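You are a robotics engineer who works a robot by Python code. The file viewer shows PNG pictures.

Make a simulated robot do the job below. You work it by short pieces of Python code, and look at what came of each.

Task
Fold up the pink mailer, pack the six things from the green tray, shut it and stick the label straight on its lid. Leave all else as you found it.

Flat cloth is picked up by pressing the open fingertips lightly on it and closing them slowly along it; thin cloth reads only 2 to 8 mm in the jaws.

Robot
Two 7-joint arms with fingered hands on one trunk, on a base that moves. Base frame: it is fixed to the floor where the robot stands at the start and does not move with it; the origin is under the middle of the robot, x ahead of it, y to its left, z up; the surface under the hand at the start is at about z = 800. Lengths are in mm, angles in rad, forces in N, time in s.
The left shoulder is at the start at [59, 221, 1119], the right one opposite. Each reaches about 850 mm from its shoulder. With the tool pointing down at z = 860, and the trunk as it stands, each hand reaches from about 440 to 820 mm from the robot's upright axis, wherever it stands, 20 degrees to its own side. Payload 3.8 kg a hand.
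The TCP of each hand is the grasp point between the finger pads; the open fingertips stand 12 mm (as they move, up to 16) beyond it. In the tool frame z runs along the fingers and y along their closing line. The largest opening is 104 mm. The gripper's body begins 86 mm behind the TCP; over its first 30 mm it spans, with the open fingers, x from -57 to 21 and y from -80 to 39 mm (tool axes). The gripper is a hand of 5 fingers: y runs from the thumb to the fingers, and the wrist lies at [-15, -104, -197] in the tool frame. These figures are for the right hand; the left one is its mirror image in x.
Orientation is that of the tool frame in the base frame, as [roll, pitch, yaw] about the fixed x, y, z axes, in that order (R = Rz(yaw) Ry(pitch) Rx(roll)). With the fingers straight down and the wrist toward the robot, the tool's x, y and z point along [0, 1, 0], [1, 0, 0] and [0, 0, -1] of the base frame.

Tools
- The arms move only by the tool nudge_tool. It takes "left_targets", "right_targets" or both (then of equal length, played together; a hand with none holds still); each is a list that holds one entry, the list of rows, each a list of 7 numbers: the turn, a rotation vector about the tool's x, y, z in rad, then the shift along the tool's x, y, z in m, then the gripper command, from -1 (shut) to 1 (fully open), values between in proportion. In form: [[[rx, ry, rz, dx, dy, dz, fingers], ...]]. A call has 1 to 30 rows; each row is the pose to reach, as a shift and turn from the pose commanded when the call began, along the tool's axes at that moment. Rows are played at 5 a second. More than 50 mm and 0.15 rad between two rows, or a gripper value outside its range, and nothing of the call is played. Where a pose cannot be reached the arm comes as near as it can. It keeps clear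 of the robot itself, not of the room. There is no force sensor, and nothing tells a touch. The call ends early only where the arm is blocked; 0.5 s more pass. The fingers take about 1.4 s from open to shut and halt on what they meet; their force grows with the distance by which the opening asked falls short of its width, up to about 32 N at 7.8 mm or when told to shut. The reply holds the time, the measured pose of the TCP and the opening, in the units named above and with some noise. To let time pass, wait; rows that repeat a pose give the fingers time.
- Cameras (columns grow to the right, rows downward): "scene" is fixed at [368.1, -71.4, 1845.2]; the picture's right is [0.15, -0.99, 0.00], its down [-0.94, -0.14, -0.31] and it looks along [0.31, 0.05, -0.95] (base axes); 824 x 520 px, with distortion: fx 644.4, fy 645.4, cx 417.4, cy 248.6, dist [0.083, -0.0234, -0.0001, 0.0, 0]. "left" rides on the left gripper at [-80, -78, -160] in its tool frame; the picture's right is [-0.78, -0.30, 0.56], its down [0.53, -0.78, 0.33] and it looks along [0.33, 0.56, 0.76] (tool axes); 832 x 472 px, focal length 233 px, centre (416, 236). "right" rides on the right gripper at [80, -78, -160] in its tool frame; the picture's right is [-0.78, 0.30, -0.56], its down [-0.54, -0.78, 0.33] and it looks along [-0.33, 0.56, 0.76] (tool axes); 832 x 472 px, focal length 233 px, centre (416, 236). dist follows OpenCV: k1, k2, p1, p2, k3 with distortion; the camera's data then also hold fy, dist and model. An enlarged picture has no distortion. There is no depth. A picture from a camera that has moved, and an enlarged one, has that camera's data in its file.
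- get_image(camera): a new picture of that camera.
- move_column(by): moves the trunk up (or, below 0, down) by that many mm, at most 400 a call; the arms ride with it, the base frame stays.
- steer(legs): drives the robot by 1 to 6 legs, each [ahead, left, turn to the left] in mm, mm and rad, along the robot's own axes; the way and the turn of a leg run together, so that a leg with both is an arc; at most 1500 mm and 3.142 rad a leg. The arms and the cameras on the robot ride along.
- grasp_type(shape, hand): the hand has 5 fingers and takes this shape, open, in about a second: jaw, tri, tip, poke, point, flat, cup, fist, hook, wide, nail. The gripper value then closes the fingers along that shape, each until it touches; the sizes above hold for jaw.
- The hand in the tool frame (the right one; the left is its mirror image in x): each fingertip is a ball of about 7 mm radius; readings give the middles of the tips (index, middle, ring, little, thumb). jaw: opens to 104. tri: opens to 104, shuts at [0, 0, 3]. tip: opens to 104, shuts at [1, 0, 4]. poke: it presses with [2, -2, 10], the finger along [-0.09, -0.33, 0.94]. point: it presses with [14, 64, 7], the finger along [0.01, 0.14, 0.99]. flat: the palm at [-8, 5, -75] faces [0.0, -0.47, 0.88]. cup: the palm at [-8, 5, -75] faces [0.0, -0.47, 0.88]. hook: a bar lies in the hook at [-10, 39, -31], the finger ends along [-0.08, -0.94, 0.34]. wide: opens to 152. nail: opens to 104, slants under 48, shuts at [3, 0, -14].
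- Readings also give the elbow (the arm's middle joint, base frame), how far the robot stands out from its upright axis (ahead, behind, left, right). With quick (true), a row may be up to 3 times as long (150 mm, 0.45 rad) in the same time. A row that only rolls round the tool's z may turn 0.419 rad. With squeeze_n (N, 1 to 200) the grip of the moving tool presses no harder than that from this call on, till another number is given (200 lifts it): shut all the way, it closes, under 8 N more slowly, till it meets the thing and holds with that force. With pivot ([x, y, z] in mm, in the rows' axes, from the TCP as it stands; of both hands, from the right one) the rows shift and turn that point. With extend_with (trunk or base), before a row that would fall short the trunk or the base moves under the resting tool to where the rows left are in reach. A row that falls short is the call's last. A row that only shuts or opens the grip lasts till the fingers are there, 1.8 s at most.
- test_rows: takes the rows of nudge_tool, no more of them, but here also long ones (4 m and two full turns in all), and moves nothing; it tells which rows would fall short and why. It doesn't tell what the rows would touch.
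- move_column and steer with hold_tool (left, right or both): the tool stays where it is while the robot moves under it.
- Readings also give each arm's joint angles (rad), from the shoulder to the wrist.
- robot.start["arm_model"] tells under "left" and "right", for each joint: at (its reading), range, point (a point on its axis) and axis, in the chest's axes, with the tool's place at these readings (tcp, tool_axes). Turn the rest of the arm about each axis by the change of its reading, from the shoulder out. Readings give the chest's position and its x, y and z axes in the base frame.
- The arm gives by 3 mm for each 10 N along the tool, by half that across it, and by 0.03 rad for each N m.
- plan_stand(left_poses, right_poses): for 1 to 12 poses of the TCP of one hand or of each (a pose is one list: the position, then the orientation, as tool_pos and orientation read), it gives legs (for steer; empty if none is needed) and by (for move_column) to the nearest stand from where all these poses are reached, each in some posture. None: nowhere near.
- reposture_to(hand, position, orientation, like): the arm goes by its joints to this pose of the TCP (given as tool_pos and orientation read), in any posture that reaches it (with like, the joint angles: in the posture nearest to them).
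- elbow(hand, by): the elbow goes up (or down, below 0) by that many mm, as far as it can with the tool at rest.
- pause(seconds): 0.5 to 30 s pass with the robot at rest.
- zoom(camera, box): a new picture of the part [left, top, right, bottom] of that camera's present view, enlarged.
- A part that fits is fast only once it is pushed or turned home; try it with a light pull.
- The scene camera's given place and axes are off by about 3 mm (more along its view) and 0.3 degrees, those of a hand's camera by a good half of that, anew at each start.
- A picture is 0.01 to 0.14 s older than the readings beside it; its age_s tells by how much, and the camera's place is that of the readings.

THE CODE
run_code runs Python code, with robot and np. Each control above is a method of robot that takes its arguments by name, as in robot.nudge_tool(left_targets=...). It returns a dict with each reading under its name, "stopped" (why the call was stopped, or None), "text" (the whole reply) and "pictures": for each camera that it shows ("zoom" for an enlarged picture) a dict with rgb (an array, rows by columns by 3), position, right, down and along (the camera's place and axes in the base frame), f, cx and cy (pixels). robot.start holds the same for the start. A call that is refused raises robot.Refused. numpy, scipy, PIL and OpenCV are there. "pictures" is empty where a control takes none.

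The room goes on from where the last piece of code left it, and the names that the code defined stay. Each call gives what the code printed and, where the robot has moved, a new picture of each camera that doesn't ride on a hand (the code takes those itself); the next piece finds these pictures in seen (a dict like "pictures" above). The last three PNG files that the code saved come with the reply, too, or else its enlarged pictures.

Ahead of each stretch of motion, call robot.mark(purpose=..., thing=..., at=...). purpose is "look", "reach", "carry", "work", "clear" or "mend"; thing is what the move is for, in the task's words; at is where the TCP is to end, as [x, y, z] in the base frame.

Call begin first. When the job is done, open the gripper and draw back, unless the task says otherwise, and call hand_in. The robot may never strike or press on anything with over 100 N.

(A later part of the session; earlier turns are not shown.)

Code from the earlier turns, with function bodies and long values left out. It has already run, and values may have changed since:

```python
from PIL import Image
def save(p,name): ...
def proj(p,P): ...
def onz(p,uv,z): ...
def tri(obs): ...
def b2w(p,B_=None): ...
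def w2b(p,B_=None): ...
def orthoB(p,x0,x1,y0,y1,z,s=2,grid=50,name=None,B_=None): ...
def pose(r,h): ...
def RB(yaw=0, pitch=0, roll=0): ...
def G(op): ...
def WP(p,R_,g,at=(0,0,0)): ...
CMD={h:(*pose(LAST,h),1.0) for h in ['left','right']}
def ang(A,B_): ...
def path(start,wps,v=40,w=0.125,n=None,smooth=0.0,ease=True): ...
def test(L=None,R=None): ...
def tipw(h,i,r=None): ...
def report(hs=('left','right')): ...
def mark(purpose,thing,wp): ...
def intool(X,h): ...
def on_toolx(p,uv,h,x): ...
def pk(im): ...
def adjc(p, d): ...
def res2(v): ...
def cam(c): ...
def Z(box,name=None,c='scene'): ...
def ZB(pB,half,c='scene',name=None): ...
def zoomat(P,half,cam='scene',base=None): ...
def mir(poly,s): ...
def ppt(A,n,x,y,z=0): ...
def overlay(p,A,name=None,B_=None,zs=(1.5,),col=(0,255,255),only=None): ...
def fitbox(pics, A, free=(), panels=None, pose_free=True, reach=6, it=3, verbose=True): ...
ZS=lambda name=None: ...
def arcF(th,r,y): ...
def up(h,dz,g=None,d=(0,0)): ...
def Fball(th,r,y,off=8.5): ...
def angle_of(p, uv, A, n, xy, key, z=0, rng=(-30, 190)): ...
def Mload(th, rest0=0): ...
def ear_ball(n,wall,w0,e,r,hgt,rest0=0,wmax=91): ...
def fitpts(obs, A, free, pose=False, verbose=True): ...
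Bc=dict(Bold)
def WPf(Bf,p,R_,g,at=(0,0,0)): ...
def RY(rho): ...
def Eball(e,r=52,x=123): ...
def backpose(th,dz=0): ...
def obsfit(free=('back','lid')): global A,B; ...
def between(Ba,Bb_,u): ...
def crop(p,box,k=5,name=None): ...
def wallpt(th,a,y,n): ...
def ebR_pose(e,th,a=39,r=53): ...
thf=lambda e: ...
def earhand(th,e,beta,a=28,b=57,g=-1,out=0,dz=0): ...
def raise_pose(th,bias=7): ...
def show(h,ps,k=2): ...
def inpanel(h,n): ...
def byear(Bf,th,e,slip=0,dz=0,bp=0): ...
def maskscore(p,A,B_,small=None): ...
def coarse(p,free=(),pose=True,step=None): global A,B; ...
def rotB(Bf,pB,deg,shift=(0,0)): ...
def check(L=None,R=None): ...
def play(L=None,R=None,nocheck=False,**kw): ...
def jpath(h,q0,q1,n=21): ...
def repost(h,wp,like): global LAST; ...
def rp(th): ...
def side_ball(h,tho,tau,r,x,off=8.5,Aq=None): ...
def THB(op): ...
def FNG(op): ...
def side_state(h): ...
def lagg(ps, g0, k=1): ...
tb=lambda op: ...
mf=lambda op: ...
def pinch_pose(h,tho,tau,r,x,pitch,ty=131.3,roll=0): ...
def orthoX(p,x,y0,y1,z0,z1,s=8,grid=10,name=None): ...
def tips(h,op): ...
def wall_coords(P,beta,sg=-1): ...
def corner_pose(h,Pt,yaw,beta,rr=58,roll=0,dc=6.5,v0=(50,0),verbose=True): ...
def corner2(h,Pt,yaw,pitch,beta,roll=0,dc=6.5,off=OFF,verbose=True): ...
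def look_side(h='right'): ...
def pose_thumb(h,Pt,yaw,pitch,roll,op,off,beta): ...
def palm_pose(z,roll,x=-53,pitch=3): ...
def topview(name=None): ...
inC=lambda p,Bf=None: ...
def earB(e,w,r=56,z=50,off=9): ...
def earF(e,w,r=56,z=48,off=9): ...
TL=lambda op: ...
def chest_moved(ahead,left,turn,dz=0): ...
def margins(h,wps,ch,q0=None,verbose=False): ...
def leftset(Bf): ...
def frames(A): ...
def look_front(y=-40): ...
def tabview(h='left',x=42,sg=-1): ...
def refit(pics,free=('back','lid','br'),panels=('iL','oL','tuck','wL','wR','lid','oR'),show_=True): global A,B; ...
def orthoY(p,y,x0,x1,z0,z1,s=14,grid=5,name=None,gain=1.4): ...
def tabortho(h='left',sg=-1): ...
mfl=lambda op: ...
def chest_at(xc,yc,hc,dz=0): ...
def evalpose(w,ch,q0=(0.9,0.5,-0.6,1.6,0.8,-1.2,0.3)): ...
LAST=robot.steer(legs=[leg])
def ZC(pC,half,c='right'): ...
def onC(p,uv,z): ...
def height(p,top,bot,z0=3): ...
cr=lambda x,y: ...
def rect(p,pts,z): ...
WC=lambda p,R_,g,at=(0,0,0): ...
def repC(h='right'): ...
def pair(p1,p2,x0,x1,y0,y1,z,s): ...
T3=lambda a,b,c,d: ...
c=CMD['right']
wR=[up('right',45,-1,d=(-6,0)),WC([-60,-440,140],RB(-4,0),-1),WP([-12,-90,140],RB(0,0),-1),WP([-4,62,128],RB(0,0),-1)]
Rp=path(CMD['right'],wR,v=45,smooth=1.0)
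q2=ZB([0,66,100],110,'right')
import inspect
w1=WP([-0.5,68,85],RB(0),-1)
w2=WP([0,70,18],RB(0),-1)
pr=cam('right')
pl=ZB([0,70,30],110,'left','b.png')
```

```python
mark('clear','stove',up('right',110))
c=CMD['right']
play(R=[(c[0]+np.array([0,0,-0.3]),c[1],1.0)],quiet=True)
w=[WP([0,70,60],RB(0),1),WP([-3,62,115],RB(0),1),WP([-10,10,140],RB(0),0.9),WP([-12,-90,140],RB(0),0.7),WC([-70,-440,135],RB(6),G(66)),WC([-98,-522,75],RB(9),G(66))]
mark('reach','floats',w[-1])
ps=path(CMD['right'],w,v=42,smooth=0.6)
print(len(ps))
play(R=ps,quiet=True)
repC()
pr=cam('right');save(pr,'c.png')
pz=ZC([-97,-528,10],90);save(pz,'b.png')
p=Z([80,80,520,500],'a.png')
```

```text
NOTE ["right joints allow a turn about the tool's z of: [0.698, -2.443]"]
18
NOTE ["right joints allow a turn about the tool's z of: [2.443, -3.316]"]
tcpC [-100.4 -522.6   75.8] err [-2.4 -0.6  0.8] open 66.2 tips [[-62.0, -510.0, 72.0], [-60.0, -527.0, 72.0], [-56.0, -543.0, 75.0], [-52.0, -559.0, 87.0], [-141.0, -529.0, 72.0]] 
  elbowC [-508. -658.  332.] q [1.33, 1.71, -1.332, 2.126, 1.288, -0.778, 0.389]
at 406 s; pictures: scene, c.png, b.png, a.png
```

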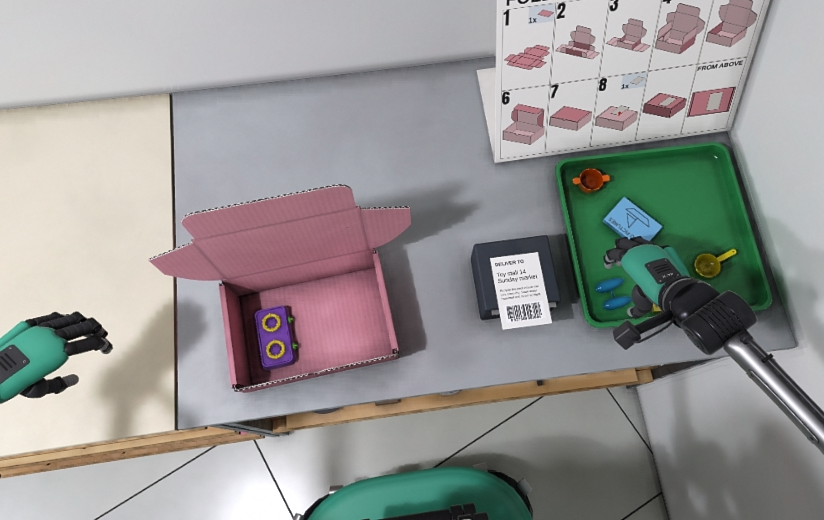

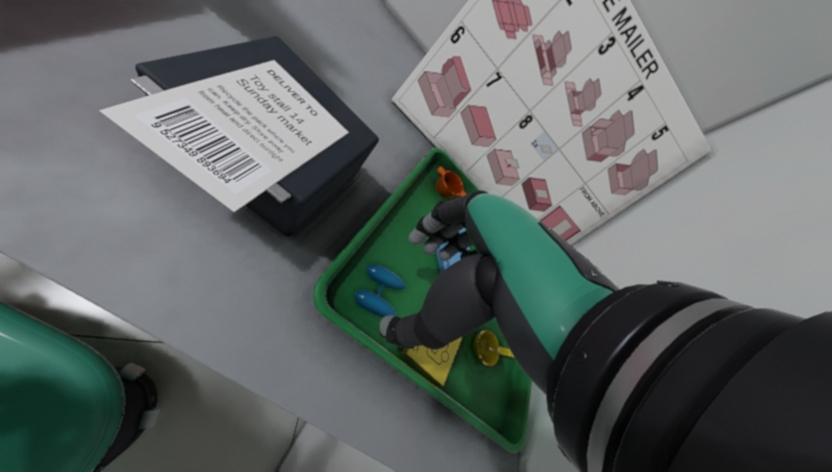

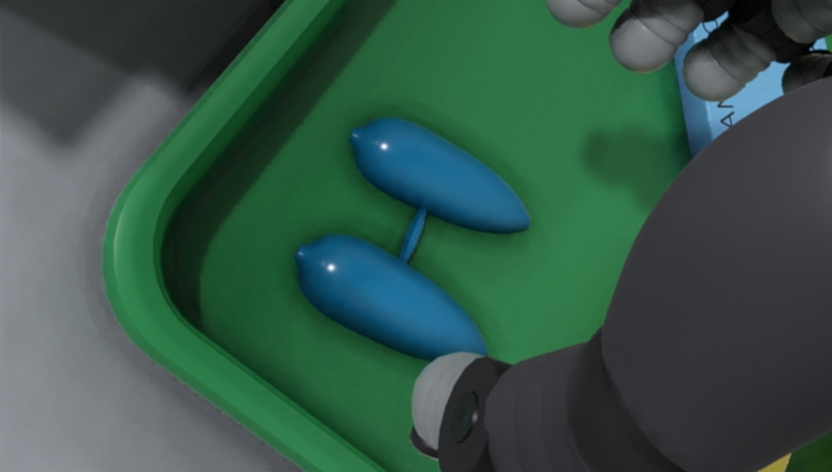

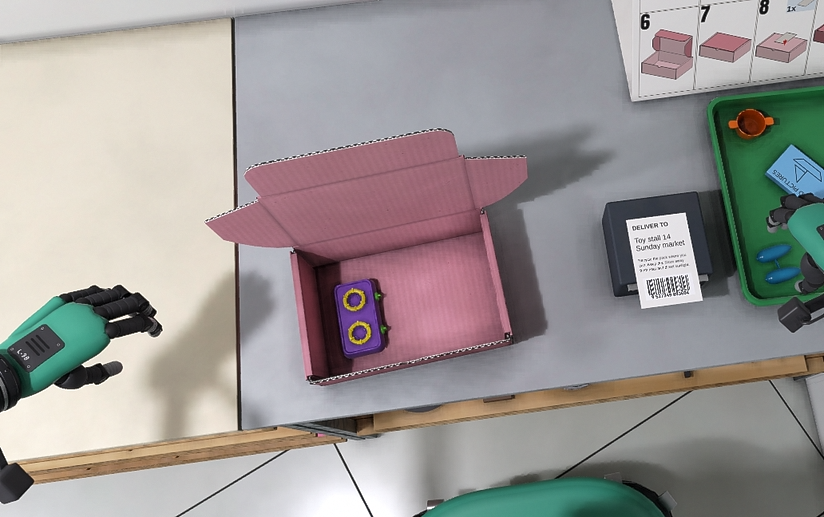

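```python
ps_=ZC([-97,-528,10],70,'scene')
i1=orthoB(pz,-160,-40,-590,-470,11.5,s=4,grid=20,B_=Bc)
i2=orthoB(ps_,-160,-40,-590,-470,11.5,s=4,grid=20,B_=Bc)
Image.fromarray(np.hstack([i1,i2])).save('a.png')
print(w2b(pz['position'],Bc))
for uv in [(351,135),(529,224),(296,254),(487,350)]:
    print(onC(pz,uv,11.5))
for uv in [(200,335),(300,412),(380,468)]:
    print('rim inner',[onC(pz,uv,z).round(1) for z in (25,30)])
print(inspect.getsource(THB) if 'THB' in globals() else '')
print(THB(66),THB(60))
```

```text
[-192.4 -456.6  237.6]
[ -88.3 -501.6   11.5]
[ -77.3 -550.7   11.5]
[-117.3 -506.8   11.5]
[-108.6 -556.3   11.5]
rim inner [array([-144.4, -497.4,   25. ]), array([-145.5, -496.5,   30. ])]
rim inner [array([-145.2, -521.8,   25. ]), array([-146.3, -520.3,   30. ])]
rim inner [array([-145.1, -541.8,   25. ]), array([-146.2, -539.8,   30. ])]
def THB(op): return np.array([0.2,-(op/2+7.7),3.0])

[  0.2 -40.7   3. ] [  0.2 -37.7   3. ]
at 406 s; pictures: a.png
```

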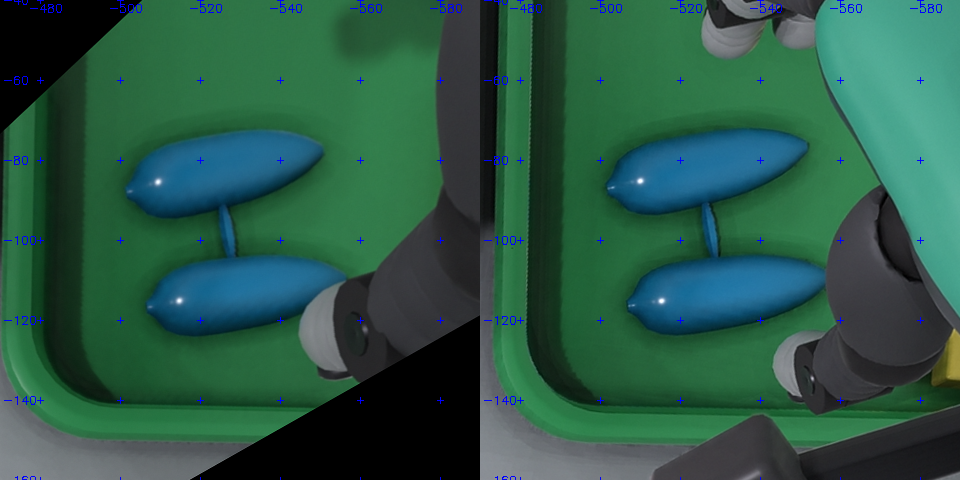

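```python
w=[WC([-94.5,-525,36],RB(11),G(64)),WC([-91.5,-525.5,14.3],RB(11),G(64))]
mark('reach','floats',w[-1])
play(R=path(CMD['right'],w,v=16,smooth=0.4),quiet=True)
repC()
c=CMD['right']
pz=ZC([-97,-528,10],120);save(pz,'b.png')
play(R=[(c[0],c[1],-1)],quiet=True,squeeze_n=8)
repC()
pz=ZC([-97,-528,10],120);save(pz,'c.png')
```

```text
NOTE ["right joints allow a turn about the tool's z of: [2.618, -3.142]"]
tcpC [ -92.4 -525.6   15.9] err [-0.9 -0.1  1.6] open 64.1 tips [[-56.0, -512.0, 11.0], [-52.0, -530.0, 12.0], [-49.0, -544.0, 15.0], [-43.0, -560.0, 29.0], [-131.0, -533.0, 12.0]] 
  elbowC [-490. -658.  317.] q [1.237, 1.639, -1.405, 2.039, 1.201, -0.634, 0.38]
NOTE ["right joints allow a turn about the tool's z of: [2.618, -3.142]"]
tcpC [ -92.4 -525.6   15.9] err [-0.9 -0.1  1.6] open 36.7 tips [[-69.0, -515.0, 12.0], [-67.0, -532.0, 12.0], [-67.0, -549.0, 16.0], [-63.0, -564.0, 28.0], [-122.0, -531.0, 14.0]] 
  elbowC [-490. -658.  317.] q [1.237, 1.639, -1.405, 2.039, 1.199, -0.634, 0.382]
at 409 s; pictures: scene, b.png, c.png
```

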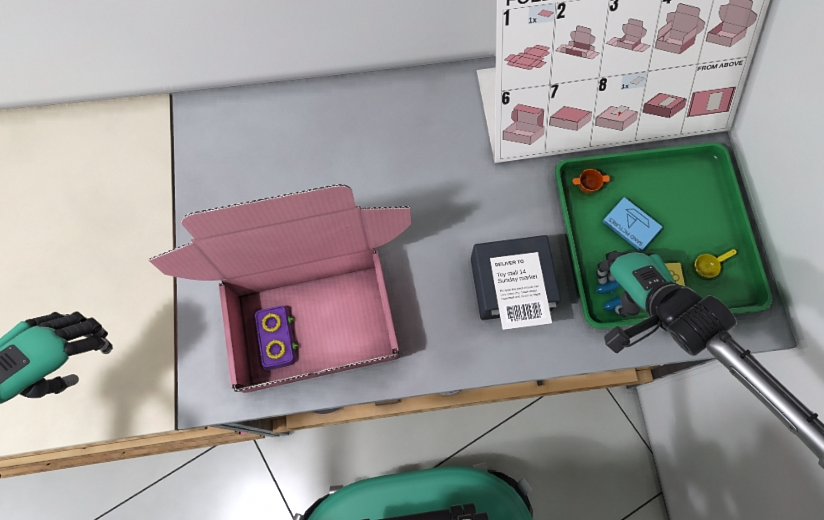

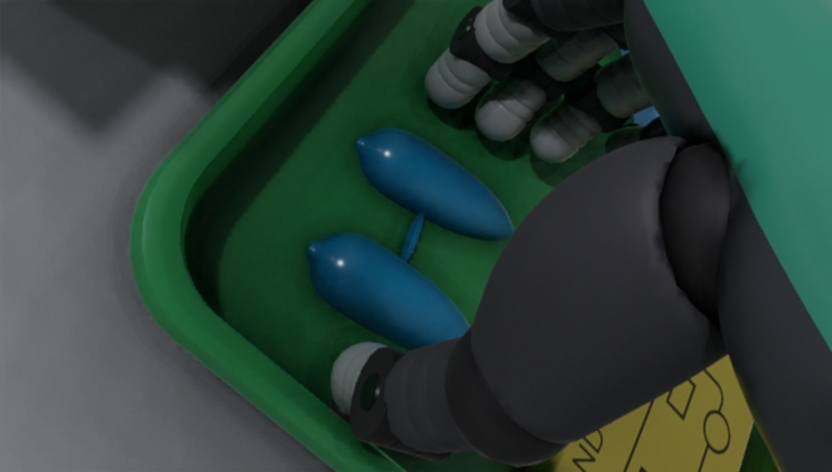

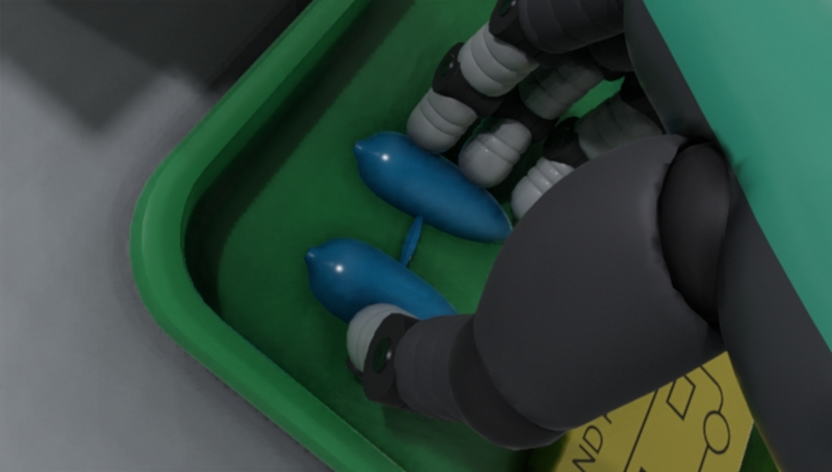

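```python
r=robot.test_rows(right_targets=[[[0,0,0,0,0,0,-1]]]);print(r['text'])
pz=ZC([-110,-528,10],70);save(pz,'c.png')
ps_=ZC([-100,-528,10],60,'scene');save(ps_,'b.png')
g=robot.get_image(camera='right');print({k:v for k,v in g.items() if k not in('pictures',)})
```

```text
every row is in reach
right fingertips at the last pose, as now bent (base frame): [[695.0, -327.0, 811.0], [703.0, -342.0, 811.0], [707.0, -358.0, 816.0], [715.0, -372.0, 828.0], [650.0, -357.0, 812.0]]
{'stopped': None, 'text': 'taken', 'taken': ''}
at 409 s; pictures: scene, c.png, b.png
```

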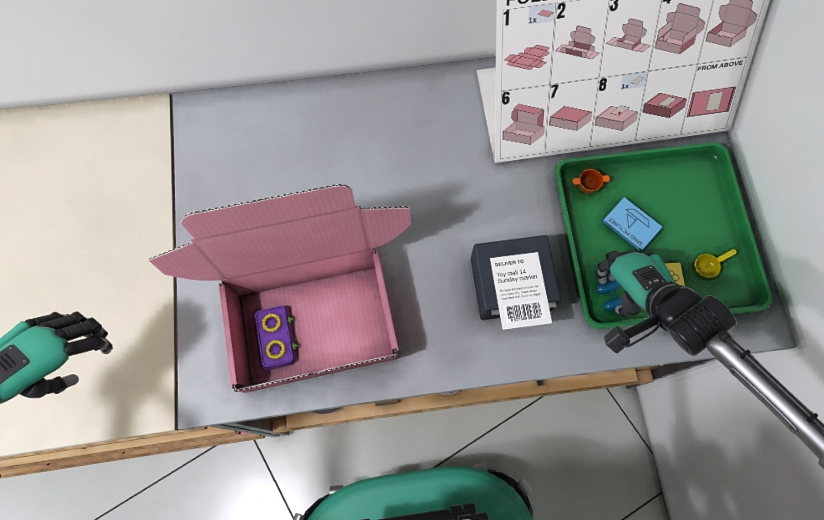

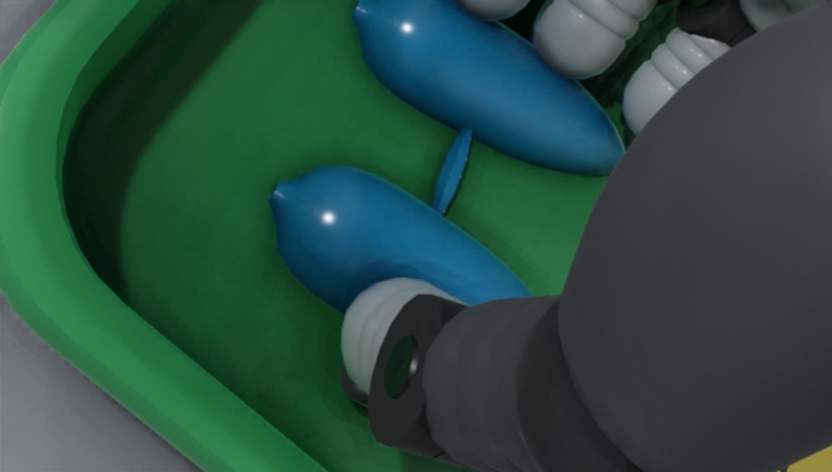

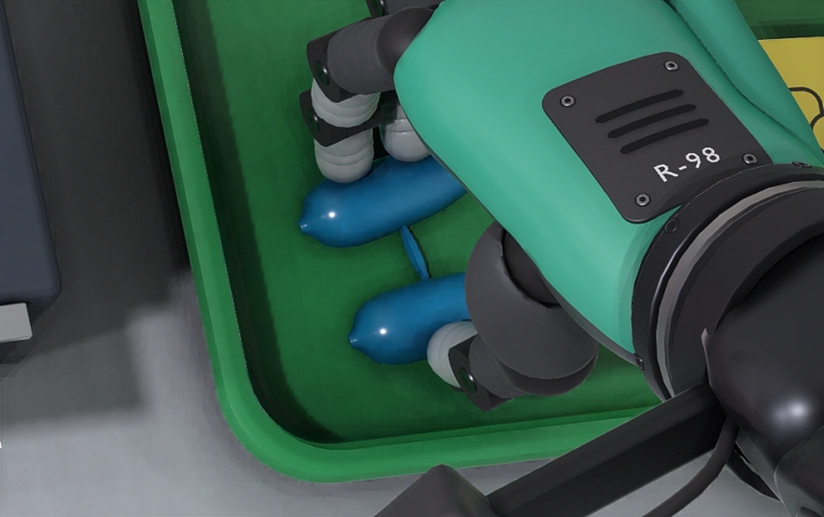

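```python
for p_ in (pz,ps_):
    print([proj(p_,tipw('right',i)).round(0).tolist() for i in range(5)])
X,res=tri([(pz,np.array([276,192.])),(ps_,np.array([352,340.]))]);print(w2b(X,Bc),res)
X,res=tri([(pz,np.array([357,10.])),(ps_,np.array([302,227.]))]);print(w2b(X,Bc),res)
print(LAST['right_fingertips'])
w=[up('right',45)]
mark('carry','floats',w[-1])
play(R=path(CMD['right'],w,v=16),quiet=True)
repC()
pz=ZC([-97,-528,55],120);save(pz,'c.png')
```

```text
[[491.0, -33.0], [572.0, 26.0], [661.0, 91.0], [791.0, 113.0], [402.0, 324.0]]
[[336.0, 141.0], [400.0, 124.0], [474.0, 110.0], [546.0, 69.0], [453.0, 342.0]]
[-117.8 -508.4    9.5] [0.3 0.3]
[ -88.5 -503.2    8.2] [0.2 0.2]
[[5.6, 24.6, 4.4], [-10.8, 23.7, 4.2], [-27.6, 20.3, 0.4], [-43.3, 22.0, -12.2], [0.1, -30.4, 2.3]]
NOTE ["right joints allow a turn about the tool's z of: [2.618, -3.142]"]
tcpC [ -92.4 -526.    61.3] err [-0.9 -0.5  2. ] open 4.7 tips [[-86.0, -519.0, 57.0], [-81.0, -535.0, 57.0], [-82.0, -552.0, 62.0], [-77.0, -567.0, 74.0], [-104.0, -529.0, 58.0]] 
  elbowC [-498. -662.  328.] q [1.283, 1.681, -1.325, 2.075, 1.309, -0.737, 0.323]
at 411 s; pictures: scene, c.png
```

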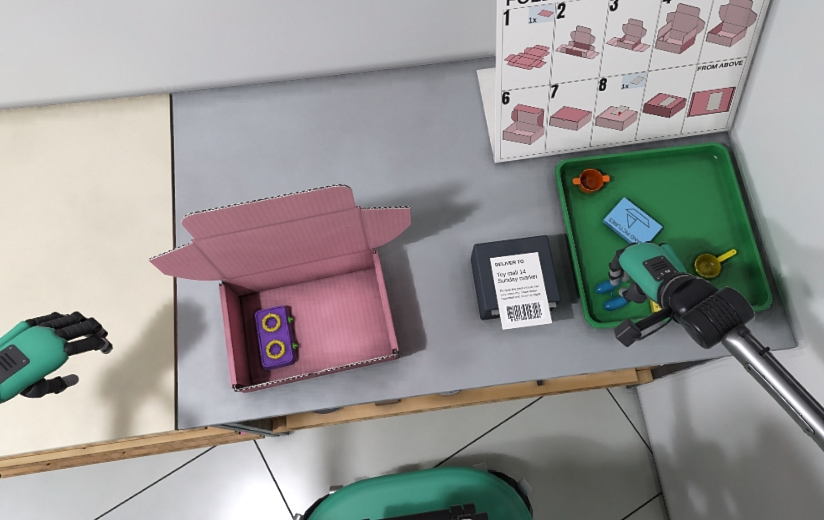

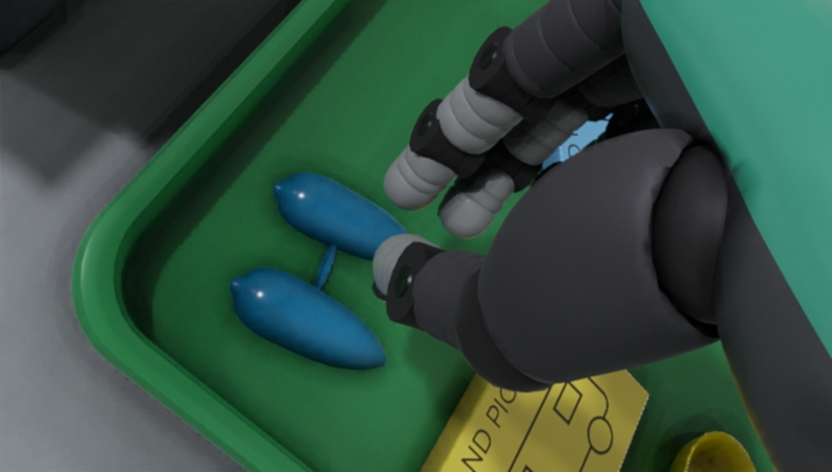

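```python
ps_=ZC([-97,-528,10],60,'scene')
i1=orthoB(pz,-160,-40,-590,-470,8.5,s=4,grid=20,B_=Bc)
i2=orthoB(ps_,-160,-40,-590,-470,8.5,s=4,grid=20,B_=Bc)
Image.fromarray(np.hstack([i1,i2])).save('a.png')
pz2=ZC([-97,-528,8],45);save(pz2,'b.png')
for uv in [(275,187),(232,285),(386,360)]:
    print(onC(pz,uv,8.5))
pl=cam('left')
print(proj(pl,b2w([-97,-528,8],Bc)))
```

```text
[ -90.  -501.     8.5]
[-119.3 -507.9    8.5]
[-108.3 -557.6    8.5]
[575.5 -24.4]
at 411 s; pictures: a.png, b.png
```

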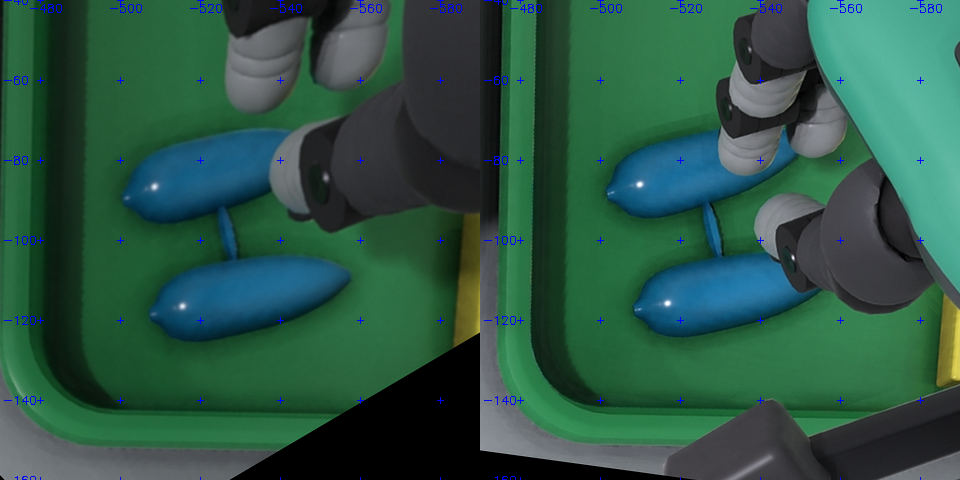

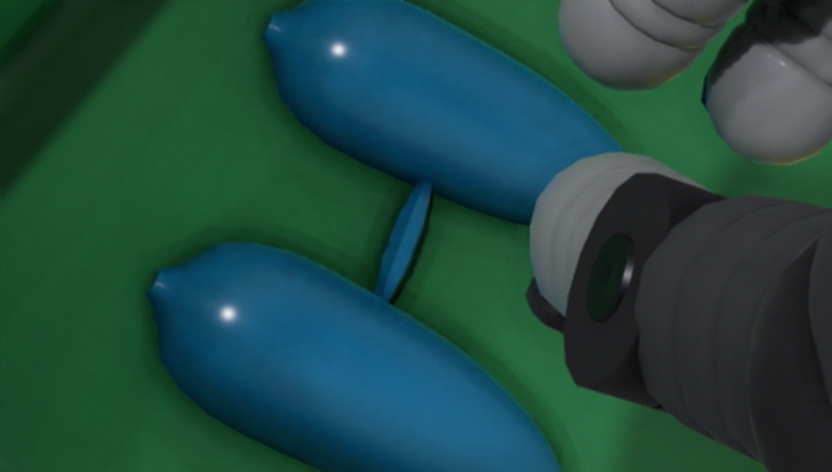

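```python
Rf=RB(12,2)
w=[WC([-93,-526,45],Rf,G(50)),WC([-93,-526,30],Rf,G(63)),WC([-93.3,-526.3,10.2],Rf,G(63))]
mark('mend','floats',w[-1])
play(R=path(CMD['right'],w,v=11,smooth=0.0),quiet=True)
repC()
pz=ZC([-97,-528,10],120);save(pz,'b.png')
```

```text
NOTE ["right joints allow a turn about the tool's z of: [2.618, 0.0]"]
tcpC [ -92.8 -526.    15.6] err [0.5 0.3 5.4] open 61.5 tips [[-57.0, -512.0, 12.0], [-52.0, -528.0, 13.0], [-49.0, -544.0, 17.0], [-44.0, -560.0, 29.0], [-129.0, -534.0, 11.0]] 
  elbowC [-493. -659.  321.] q [1.206, 1.653, -1.391, 2.037, 1.21, -0.578, 0.356]
at 413 s; pictures: scene, b.png
```

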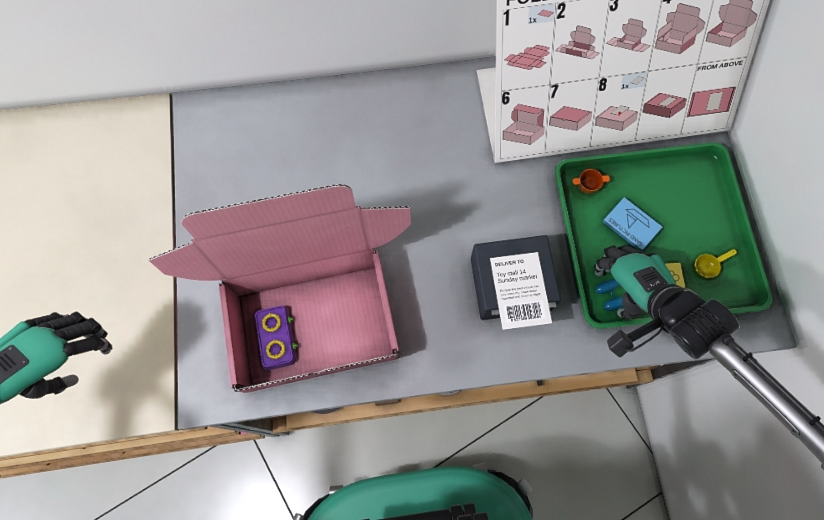

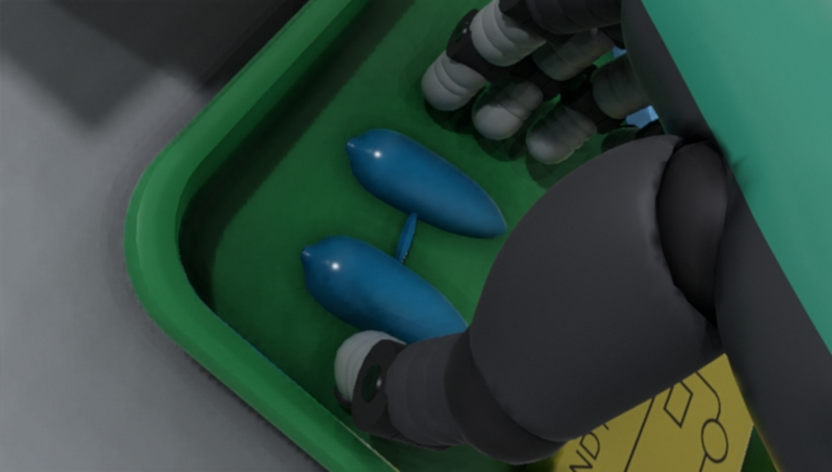

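```python
w=[WC([-88.3,-525.3,10.6],Rf,G(63))]
play(R=path(CMD['right'],w,v=2.5),quiet=True)
repC();print(LAST['right_fingertips'],[w2b(tipw('right',i),Bc).round(1) for i in range(5)])
pz=ZC([-97,-528,10],120);save(pz,'b.png')
ps_=ZC([-97,-528,10],60,'scene');save(ps_,'c.png')
```

```text
NOTE ["right joints allow a turn about the tool's z of: [2.618, 0.0]"]
tcpC [ -88.6 -524.2   14.9] err [-0.3  1.1  4.3] open 65.8 tips [[-52.0, -510.0, 11.0], [-48.0, -526.0, 12.0], [-45.0, -542.0, 16.0], [-40.0, -558.0, 29.0], [-131.0, -533.0, 11.0]] 
  elbowC [-487. -662.  318.] q [1.206, 1.637, -1.388, 2.025, 1.211, -0.586, 0.354]
[[6.2, 38.3, 5.0], [-10.6, 39.5, 4.0], [-26.9, 38.8, 0.3], [-43.4, 41.1, -12.4], [0.3, -43.0, 2.5]] [array([ -52.3, -510.1,   11. ]), array([ -47.7, -526.3,   12.1]), array([ -45.1, -542.4,   15.8]), array([ -39.8, -558.1,   28.6]), array([-130.7, -532.8,   11.2])]
at 414 s; pictures: scene, b.png, c.png
```

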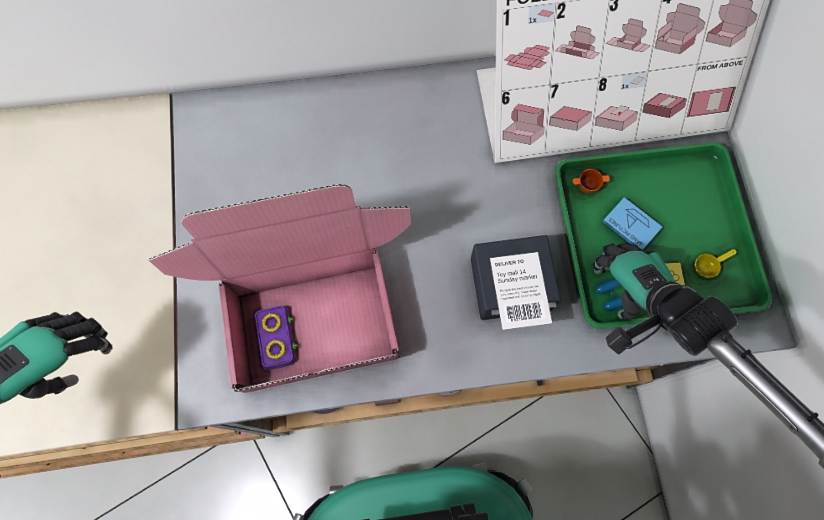

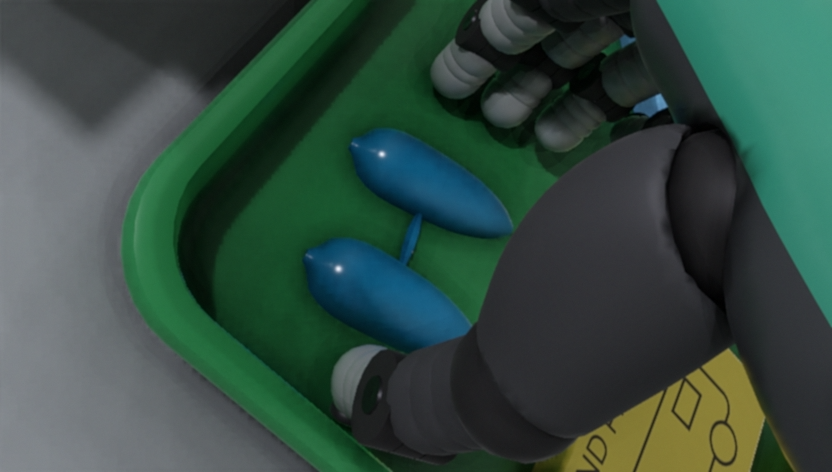

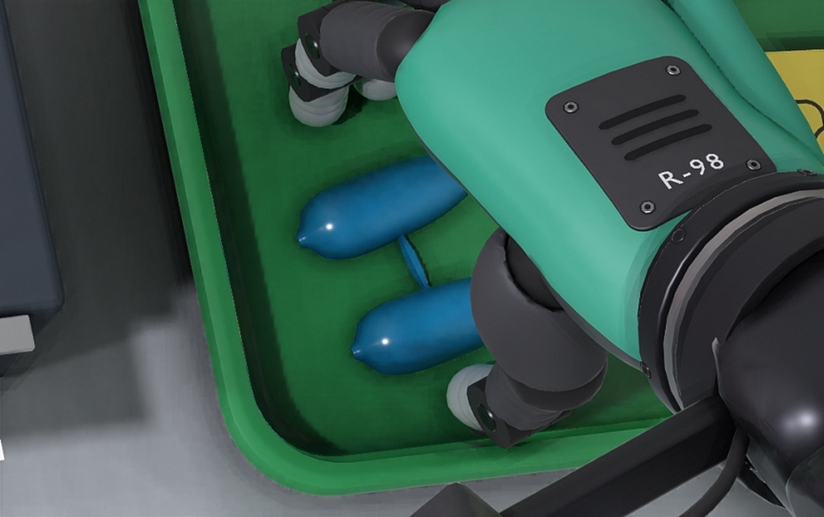

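```python
w=[WC([-94,-526.3,11.3],Rf,G(44))]
ps=path(CMD['right'],w,n=6,ease=False);ps+=[(ps[-1][0],ps[-1][1],G(36)),(ps[-1][0],ps[-1][1],-1)]
play(R=ps,quiet=True,squeeze_n=6)
repC();print(LAST['right_fingertips'],[w2b(tipw('right',i),Bc).round(1) for i in range(5)])
pz=ZC([-97,-528,10],90);save(pz,'b.png')
ps_=ZC([-97,-528,10],60,'scene');save(ps_,'c.png')
```

```text
NOTE ["right joints allow a turn about the tool's z of: [2.618, 0.0]"]
tcpC [ -94.3 -525.7   14.9] err [-0.3  0.6  3.6] open 39.2 tips [[-70.0, -515.0, 11.0], [-66.0, -531.0, 12.0], [-68.0, -547.0, 15.0], [-63.0, -563.0, 28.0], [-120.0, -531.0, 11.0]] 
  elbowC [-494. -664.  322.] q [1.203, 1.658, -1.391, 2.042, 1.206, -0.574, 0.358]
[[5.7, 25.7, 4.4], [-11.2, 26.5, 4.2], [-26.7, 21.6, 0.5], [-42.8, 23.5, -12.2], [0.1, -26.6, 3.5]] [array([ -70.2, -514.8,   11.3]), array([ -65.9, -531.1,   11.6]), array([ -67.6, -547.3,   15.1]), array([ -62.8, -562.7,   27.9]), array([-120.2, -531.2,   10.5])]
at 417 s; pictures: scene, b.png, c.png
```

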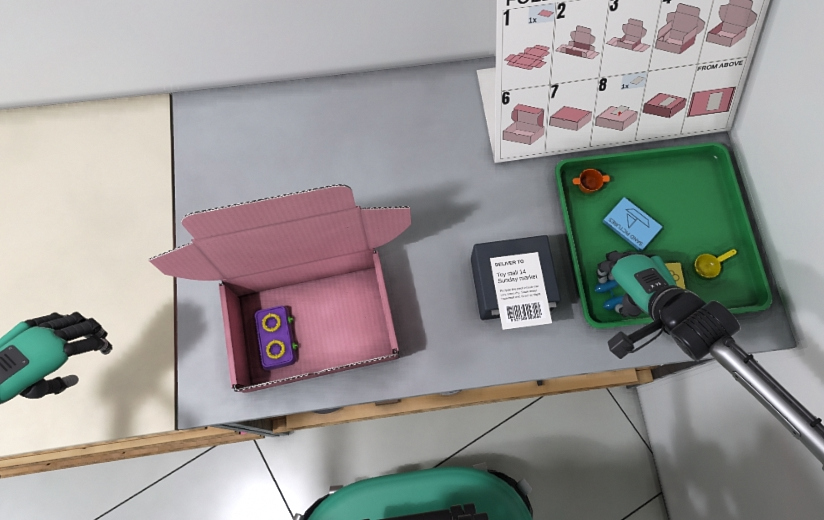

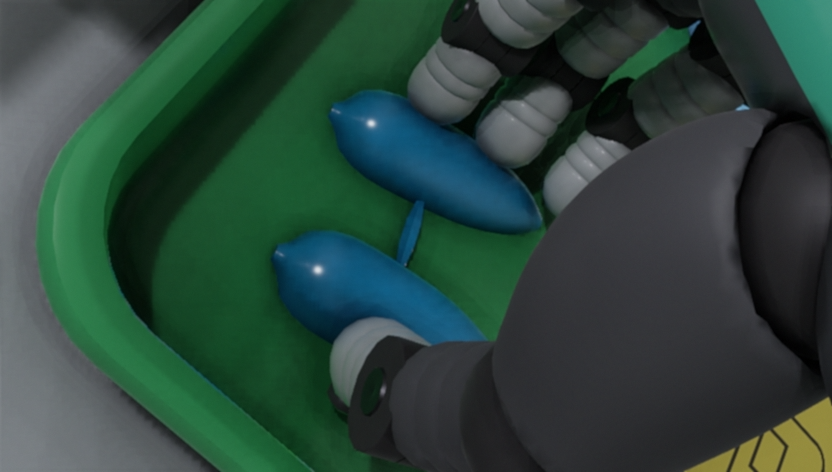

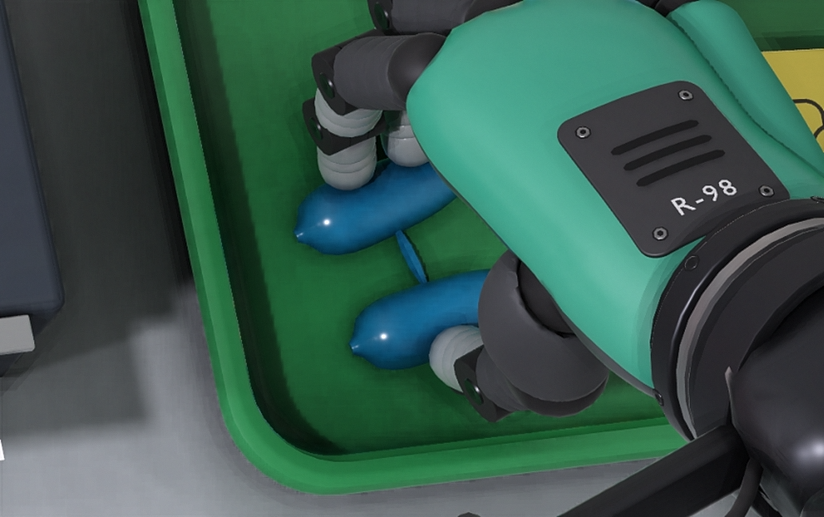

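```python
play(R=path(CMD['right'],[up('right',24)],v=8),quiet=True)
repC()
pz=ZC([-97,-528,20],90);save(pz,'b.png')
ps_=ZC([-97,-528,10],60,'scene');save(ps_,'c.png')
```

```text
NOTE ["right joints allow a turn about the tool's z of: [2.618, -3.142]"]
tcpC [ -95.6 -526.    36.7] err [-1.6  0.3  1.4] open 19.0 tips [[-81.0, -517.0, 33.0], [-76.0, -533.0, 34.0], [-79.0, -550.0, 36.0], [-74.0, -565.0, 49.0], [-112.0, -530.0, 33.0]] 
  elbowC [-500. -660.  329.] q [1.22, 1.686, -1.354, 2.068, 1.258, -0.616, 0.328]
at 419 s; pictures: scene, b.png, c.png
```

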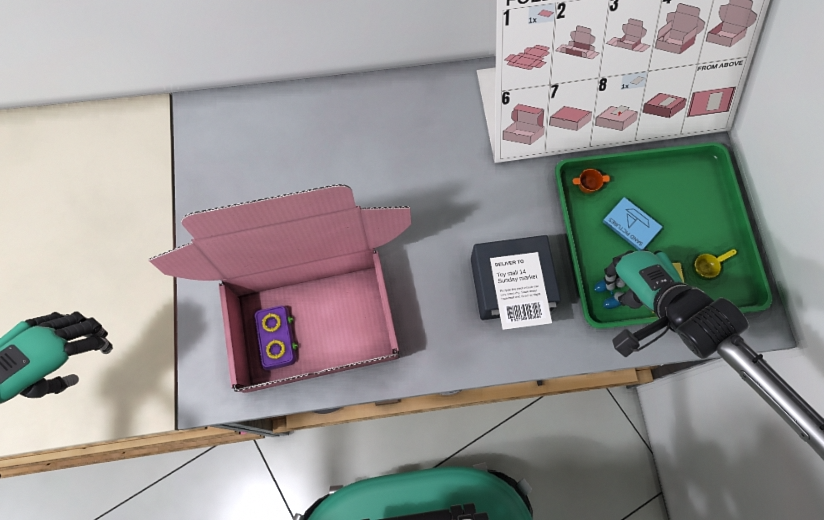

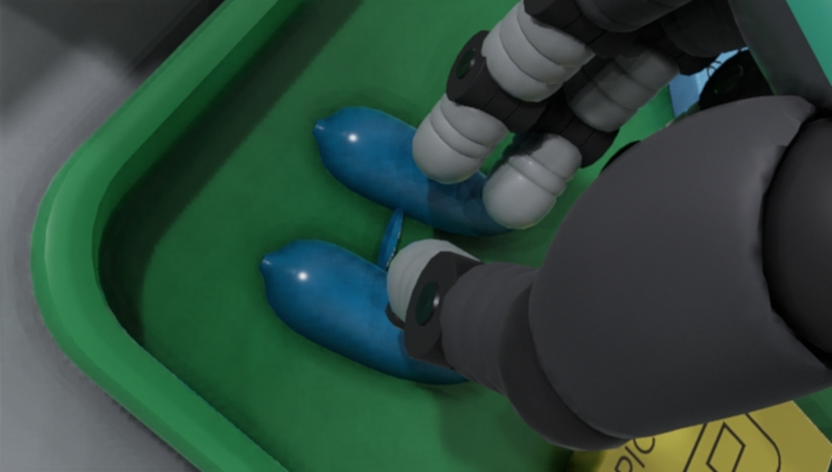

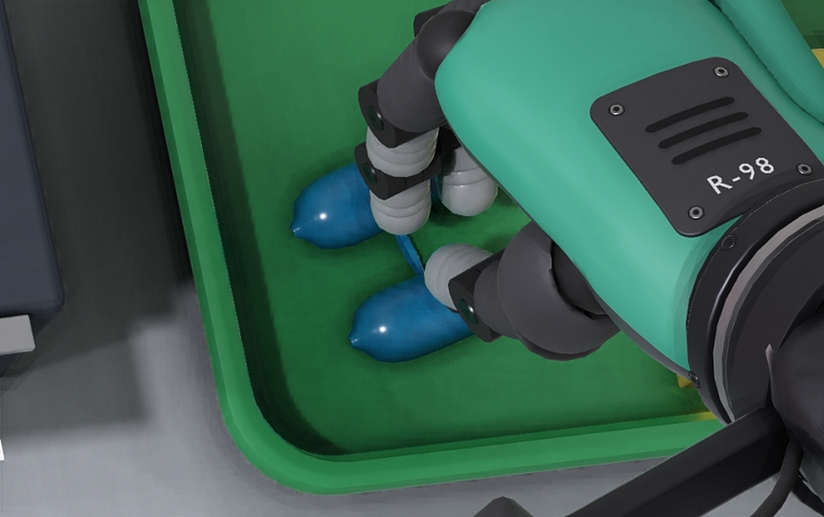

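```python
w=[WC([-92,-526,54],RB(12),G(50))]
play(R=path(CMD['right'],w,v=12),quiet=True)
r=robot.grasp_type(shape='nail',hand='right');print(r['text'])
```

```text
NOTE ["right joints allow a turn about the tool's z of: [2.618, -3.142]"]
clock: 421.3
left_tool_pos: [433.3, 395.6, 951.0]
left_orientation: [2.971, -0.001, 1.009]
left_opening: 42.9
left_shape: jaw
left_fingertips: [[-6.0, 29.1, 4.1], [11.0, 28.5, 3.5], [27.6, 29.2, 0.0], [41.2, 32.3, -11.6], [-0.1, -29.1, 3.1]]
left_joint angles: [0.136, 0.963, 0.543, 1.866, 1.641, -1.56, -0.717]
left_elbow: [69.0, 365.8, 967.4]
right_tool_pos: [676.6, -344.1, 855.8]
right_orientation: [3.135, 0.002, 2.061]
right_opening: 90.0
right_shape: nail
right_fingertips: [[-0.3, 58.3, 1.9], [-9.5, -3.7, -44.7], [-25.5, -6.7, -50.7], [-36.7, -9.1, -57.8], [-0.3, -58.7, 0.5]]
right_joint angles: [1.244, 1.681, -1.306, 2.066, 1.325, -0.707, 0.291]
right_elbow: [324.4, -585.4, 1128.8]
trunk travel left (down, up): [-200.0, 256.0]
robot x, y, heading: [121.4, -107.5, 0.28]
stands out: [532.0, 376.0, 562.0, 577.0]
chest position: [140.5, -101.6, 1126.3]
chest axes: [[0.9454, 0.2768, -0.172], [-0.281, 0.9597, 0.0], [0.1651, 0.0483, 0.9851]]
at 421 s; pictures: scene
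```

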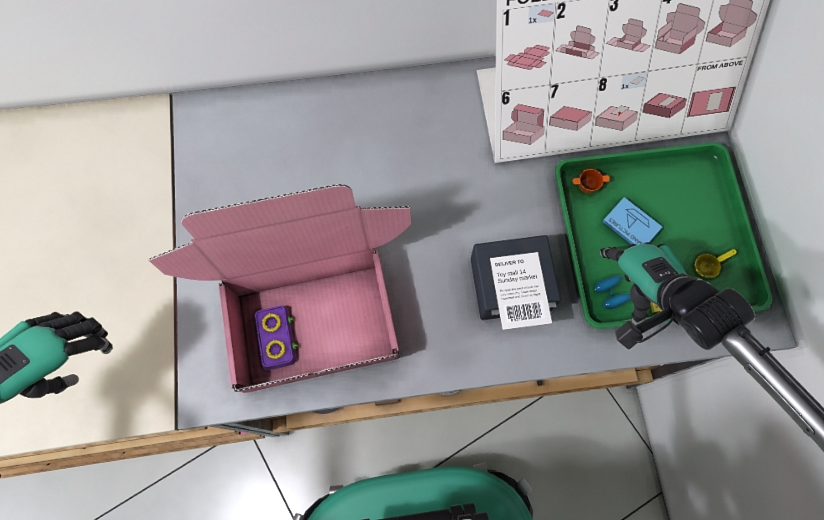

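```python
LAST=r;CMD['right']=(CMD['right'][0],CMD['right'][1],1.0)
c=CMD['right']
play(R=[(c[0],c[1],G(56))],quiet=True,squeeze_n=200)
repC();print(LAST['right_fingertips'])
pz=ZC([-92,-528,55],110);save(pz,'b.png')
ps_=ZC([-97,-528,10],60,'scene');save(ps_,'c.png')
i1=orthoB(pz,-160,-40,-590,-470,6,s=4,grid=20,B_=Bc)
i2=orthoB(ps_,-160,-40,-590,-470,6,s=4,grid=20,B_=Bc)
Image.fromarray(np.hstack([i1,i2])).save('a.png')
```

```text
NOTE ["right joints allow a turn about the tool's z of: [2.618, -3.142]"]
tcpC [ -93.4 -527.1   55.7] err [-1.4 -1.1  1.7] open 58.7 tips [[-67.0, -519.0, 62.0], [-96.0, -536.0, 104.0], [-95.0, -553.0, 111.0], [-94.0, -565.0, 119.0], [-123.0, -533.0, 62.0]] 
  elbowC [-498. -662.  325.] q [1.244, 1.681, -1.306, 2.066, 1.325, -0.707, 0.291]
[[1.9, 27.9, -6.3], [-8.4, -3.8, -48.6], [-25.1, -6.8, -55.3], [-36.7, -7.9, -63.3], [-0.1, -30.0, -6.0]]
at 425 s; pictures: scene, b.png, c.png, a.png
```

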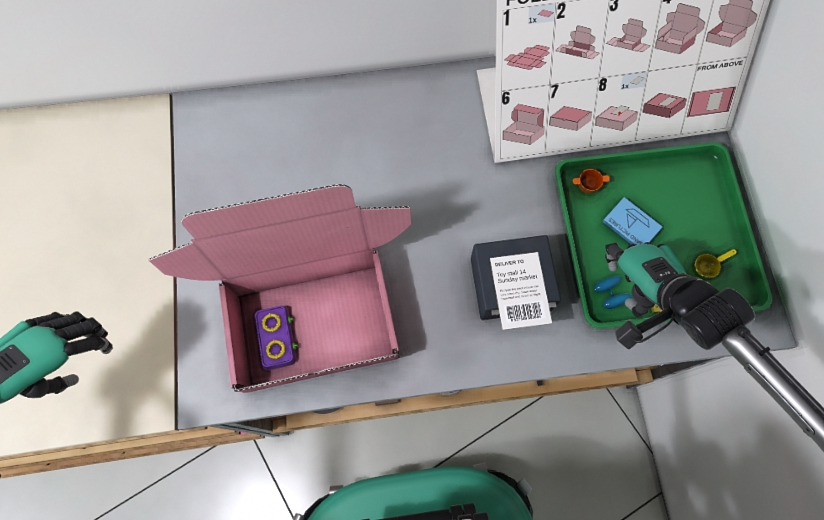

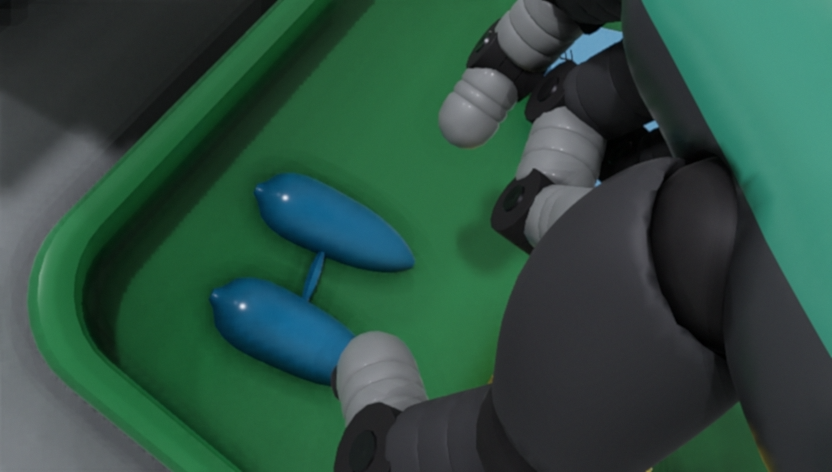

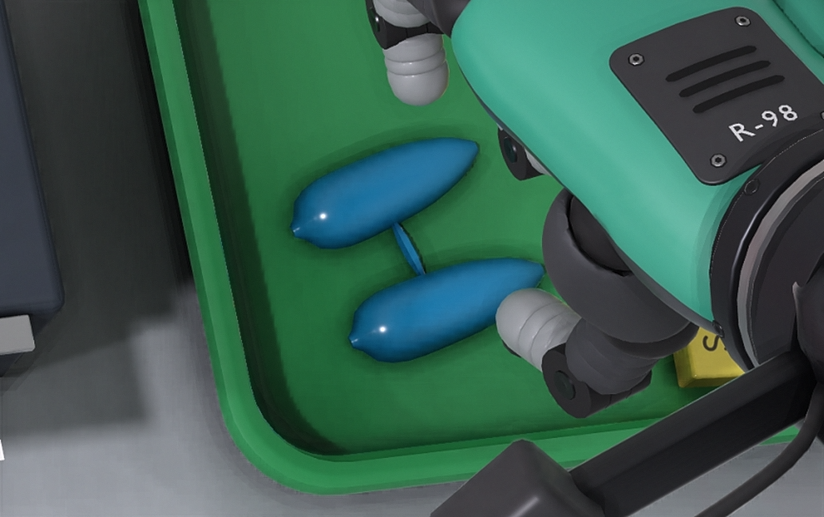

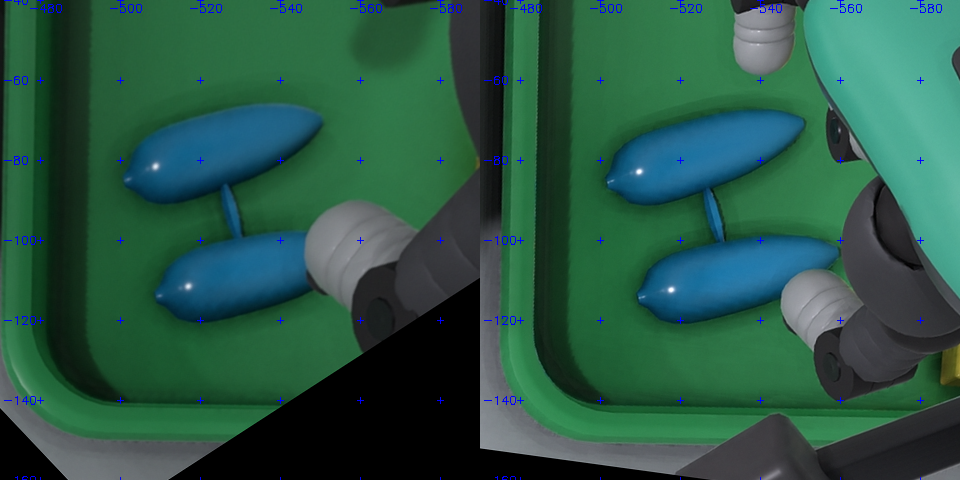

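```python
P,T=pose(LAST,'right')
for uv in [(575,416),(545,375),(650,378)]:
    for z in (66,74,82):
        X=onz(ps_,np.array(uv,float),800+z);print(uv,z,((X-P)@T).round(1))
pz3=ZB(w2b(tipw('right',4)+np.array([-8,-2,0])),55,'right');save(pz3,'b.png')
for uv in [(256,189),(414,263),(210,295)]: print(onC(pz,uv,6))
print(onC(ps_,(544,270),6),onC(ps_,(479,145),6),onC(ps_,(292,231),6),onC(ps_,(349,342),6))
```

```text
(575, 416) 66 [  2.3 -57.  -10.7]
(575, 416) 74 [  5.4 -57.7 -18.7]
(575, 416) 82 [  8.5 -58.3 -26.7]
(545, 375) 66 [  4.6 -46.1 -10.6]
(545, 375) 74 [  7.7 -46.9 -18.6]
(545, 375) 82 [ 10.8 -47.6 -26.6]
(650, 378) 66 [-17.5 -54.8 -10.6]
(650, 378) 74 [-14.2 -55.5 -18.6]
(650, 378) 82 [-10.9 -56.2 -26.6]
[ -85.3 -501.3    6. ]
[ -69.5 -550.5    6. ]
[-114.6 -508.8    6. ]
[-103.4 -559.7    6. ] [ -70.6 -551.5    6. ] [ -85.6 -501.5    6. ] [-114.5 -509.     6. ]
at 425 s; pictures: b.png
```

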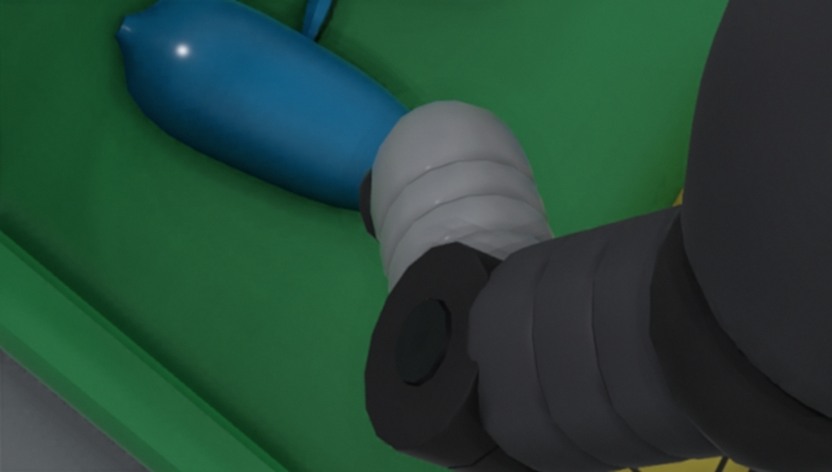

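```python
Rn=RB(16)
w=[WC([-80,-517,36],Rn,G(34)),WC([-78.2,-517.3,9],Rn,G(30))]
mark('mend','floats',w[-1])
play(R=path(CMD['right'],w,v=11,smooth=0.4),quiet=True)
repC();print(LAST['right_fingertips'],[w2b(tipw('right',i),Bc).round(1) for i in (0,4)])
pz=ZC([-85,-520,10],70);save(pz,'b.png')
ps_=ZC([-97,-528,10],60,'scene');save(ps_,'c.png')
```

```text
NOTE ["right joints allow a turn about the tool's z of: [2.793, -3.142]"]
tcpC [ -79.3 -517.3   11.2] err [-1.1  0.   2.2] open 30.1 tips [[-59.0, -510.0, 25.0], [-80.0, -526.0, 60.0], [-79.0, -543.0, 66.0], [-77.0, -553.0, 73.0], [-102.0, -522.0, 26.0]] 
  elbowC [-474. -660.  311.] q [1.183, 1.578, -1.344, 1.965, 1.311, -0.628, 0.213]
[[1.8, 21.5, -13.4], [-8.4, -3.8, -48.6], [-25.1, -6.8, -55.3], [-34.8, -7.4, -61.8], [1.7, -23.4, -14.8]] [array([ -59.1, -509.6,   24.5]), array([-102.2, -522.1,   26.1])]
at 427 s; pictures: scene, b.png, c.png
```

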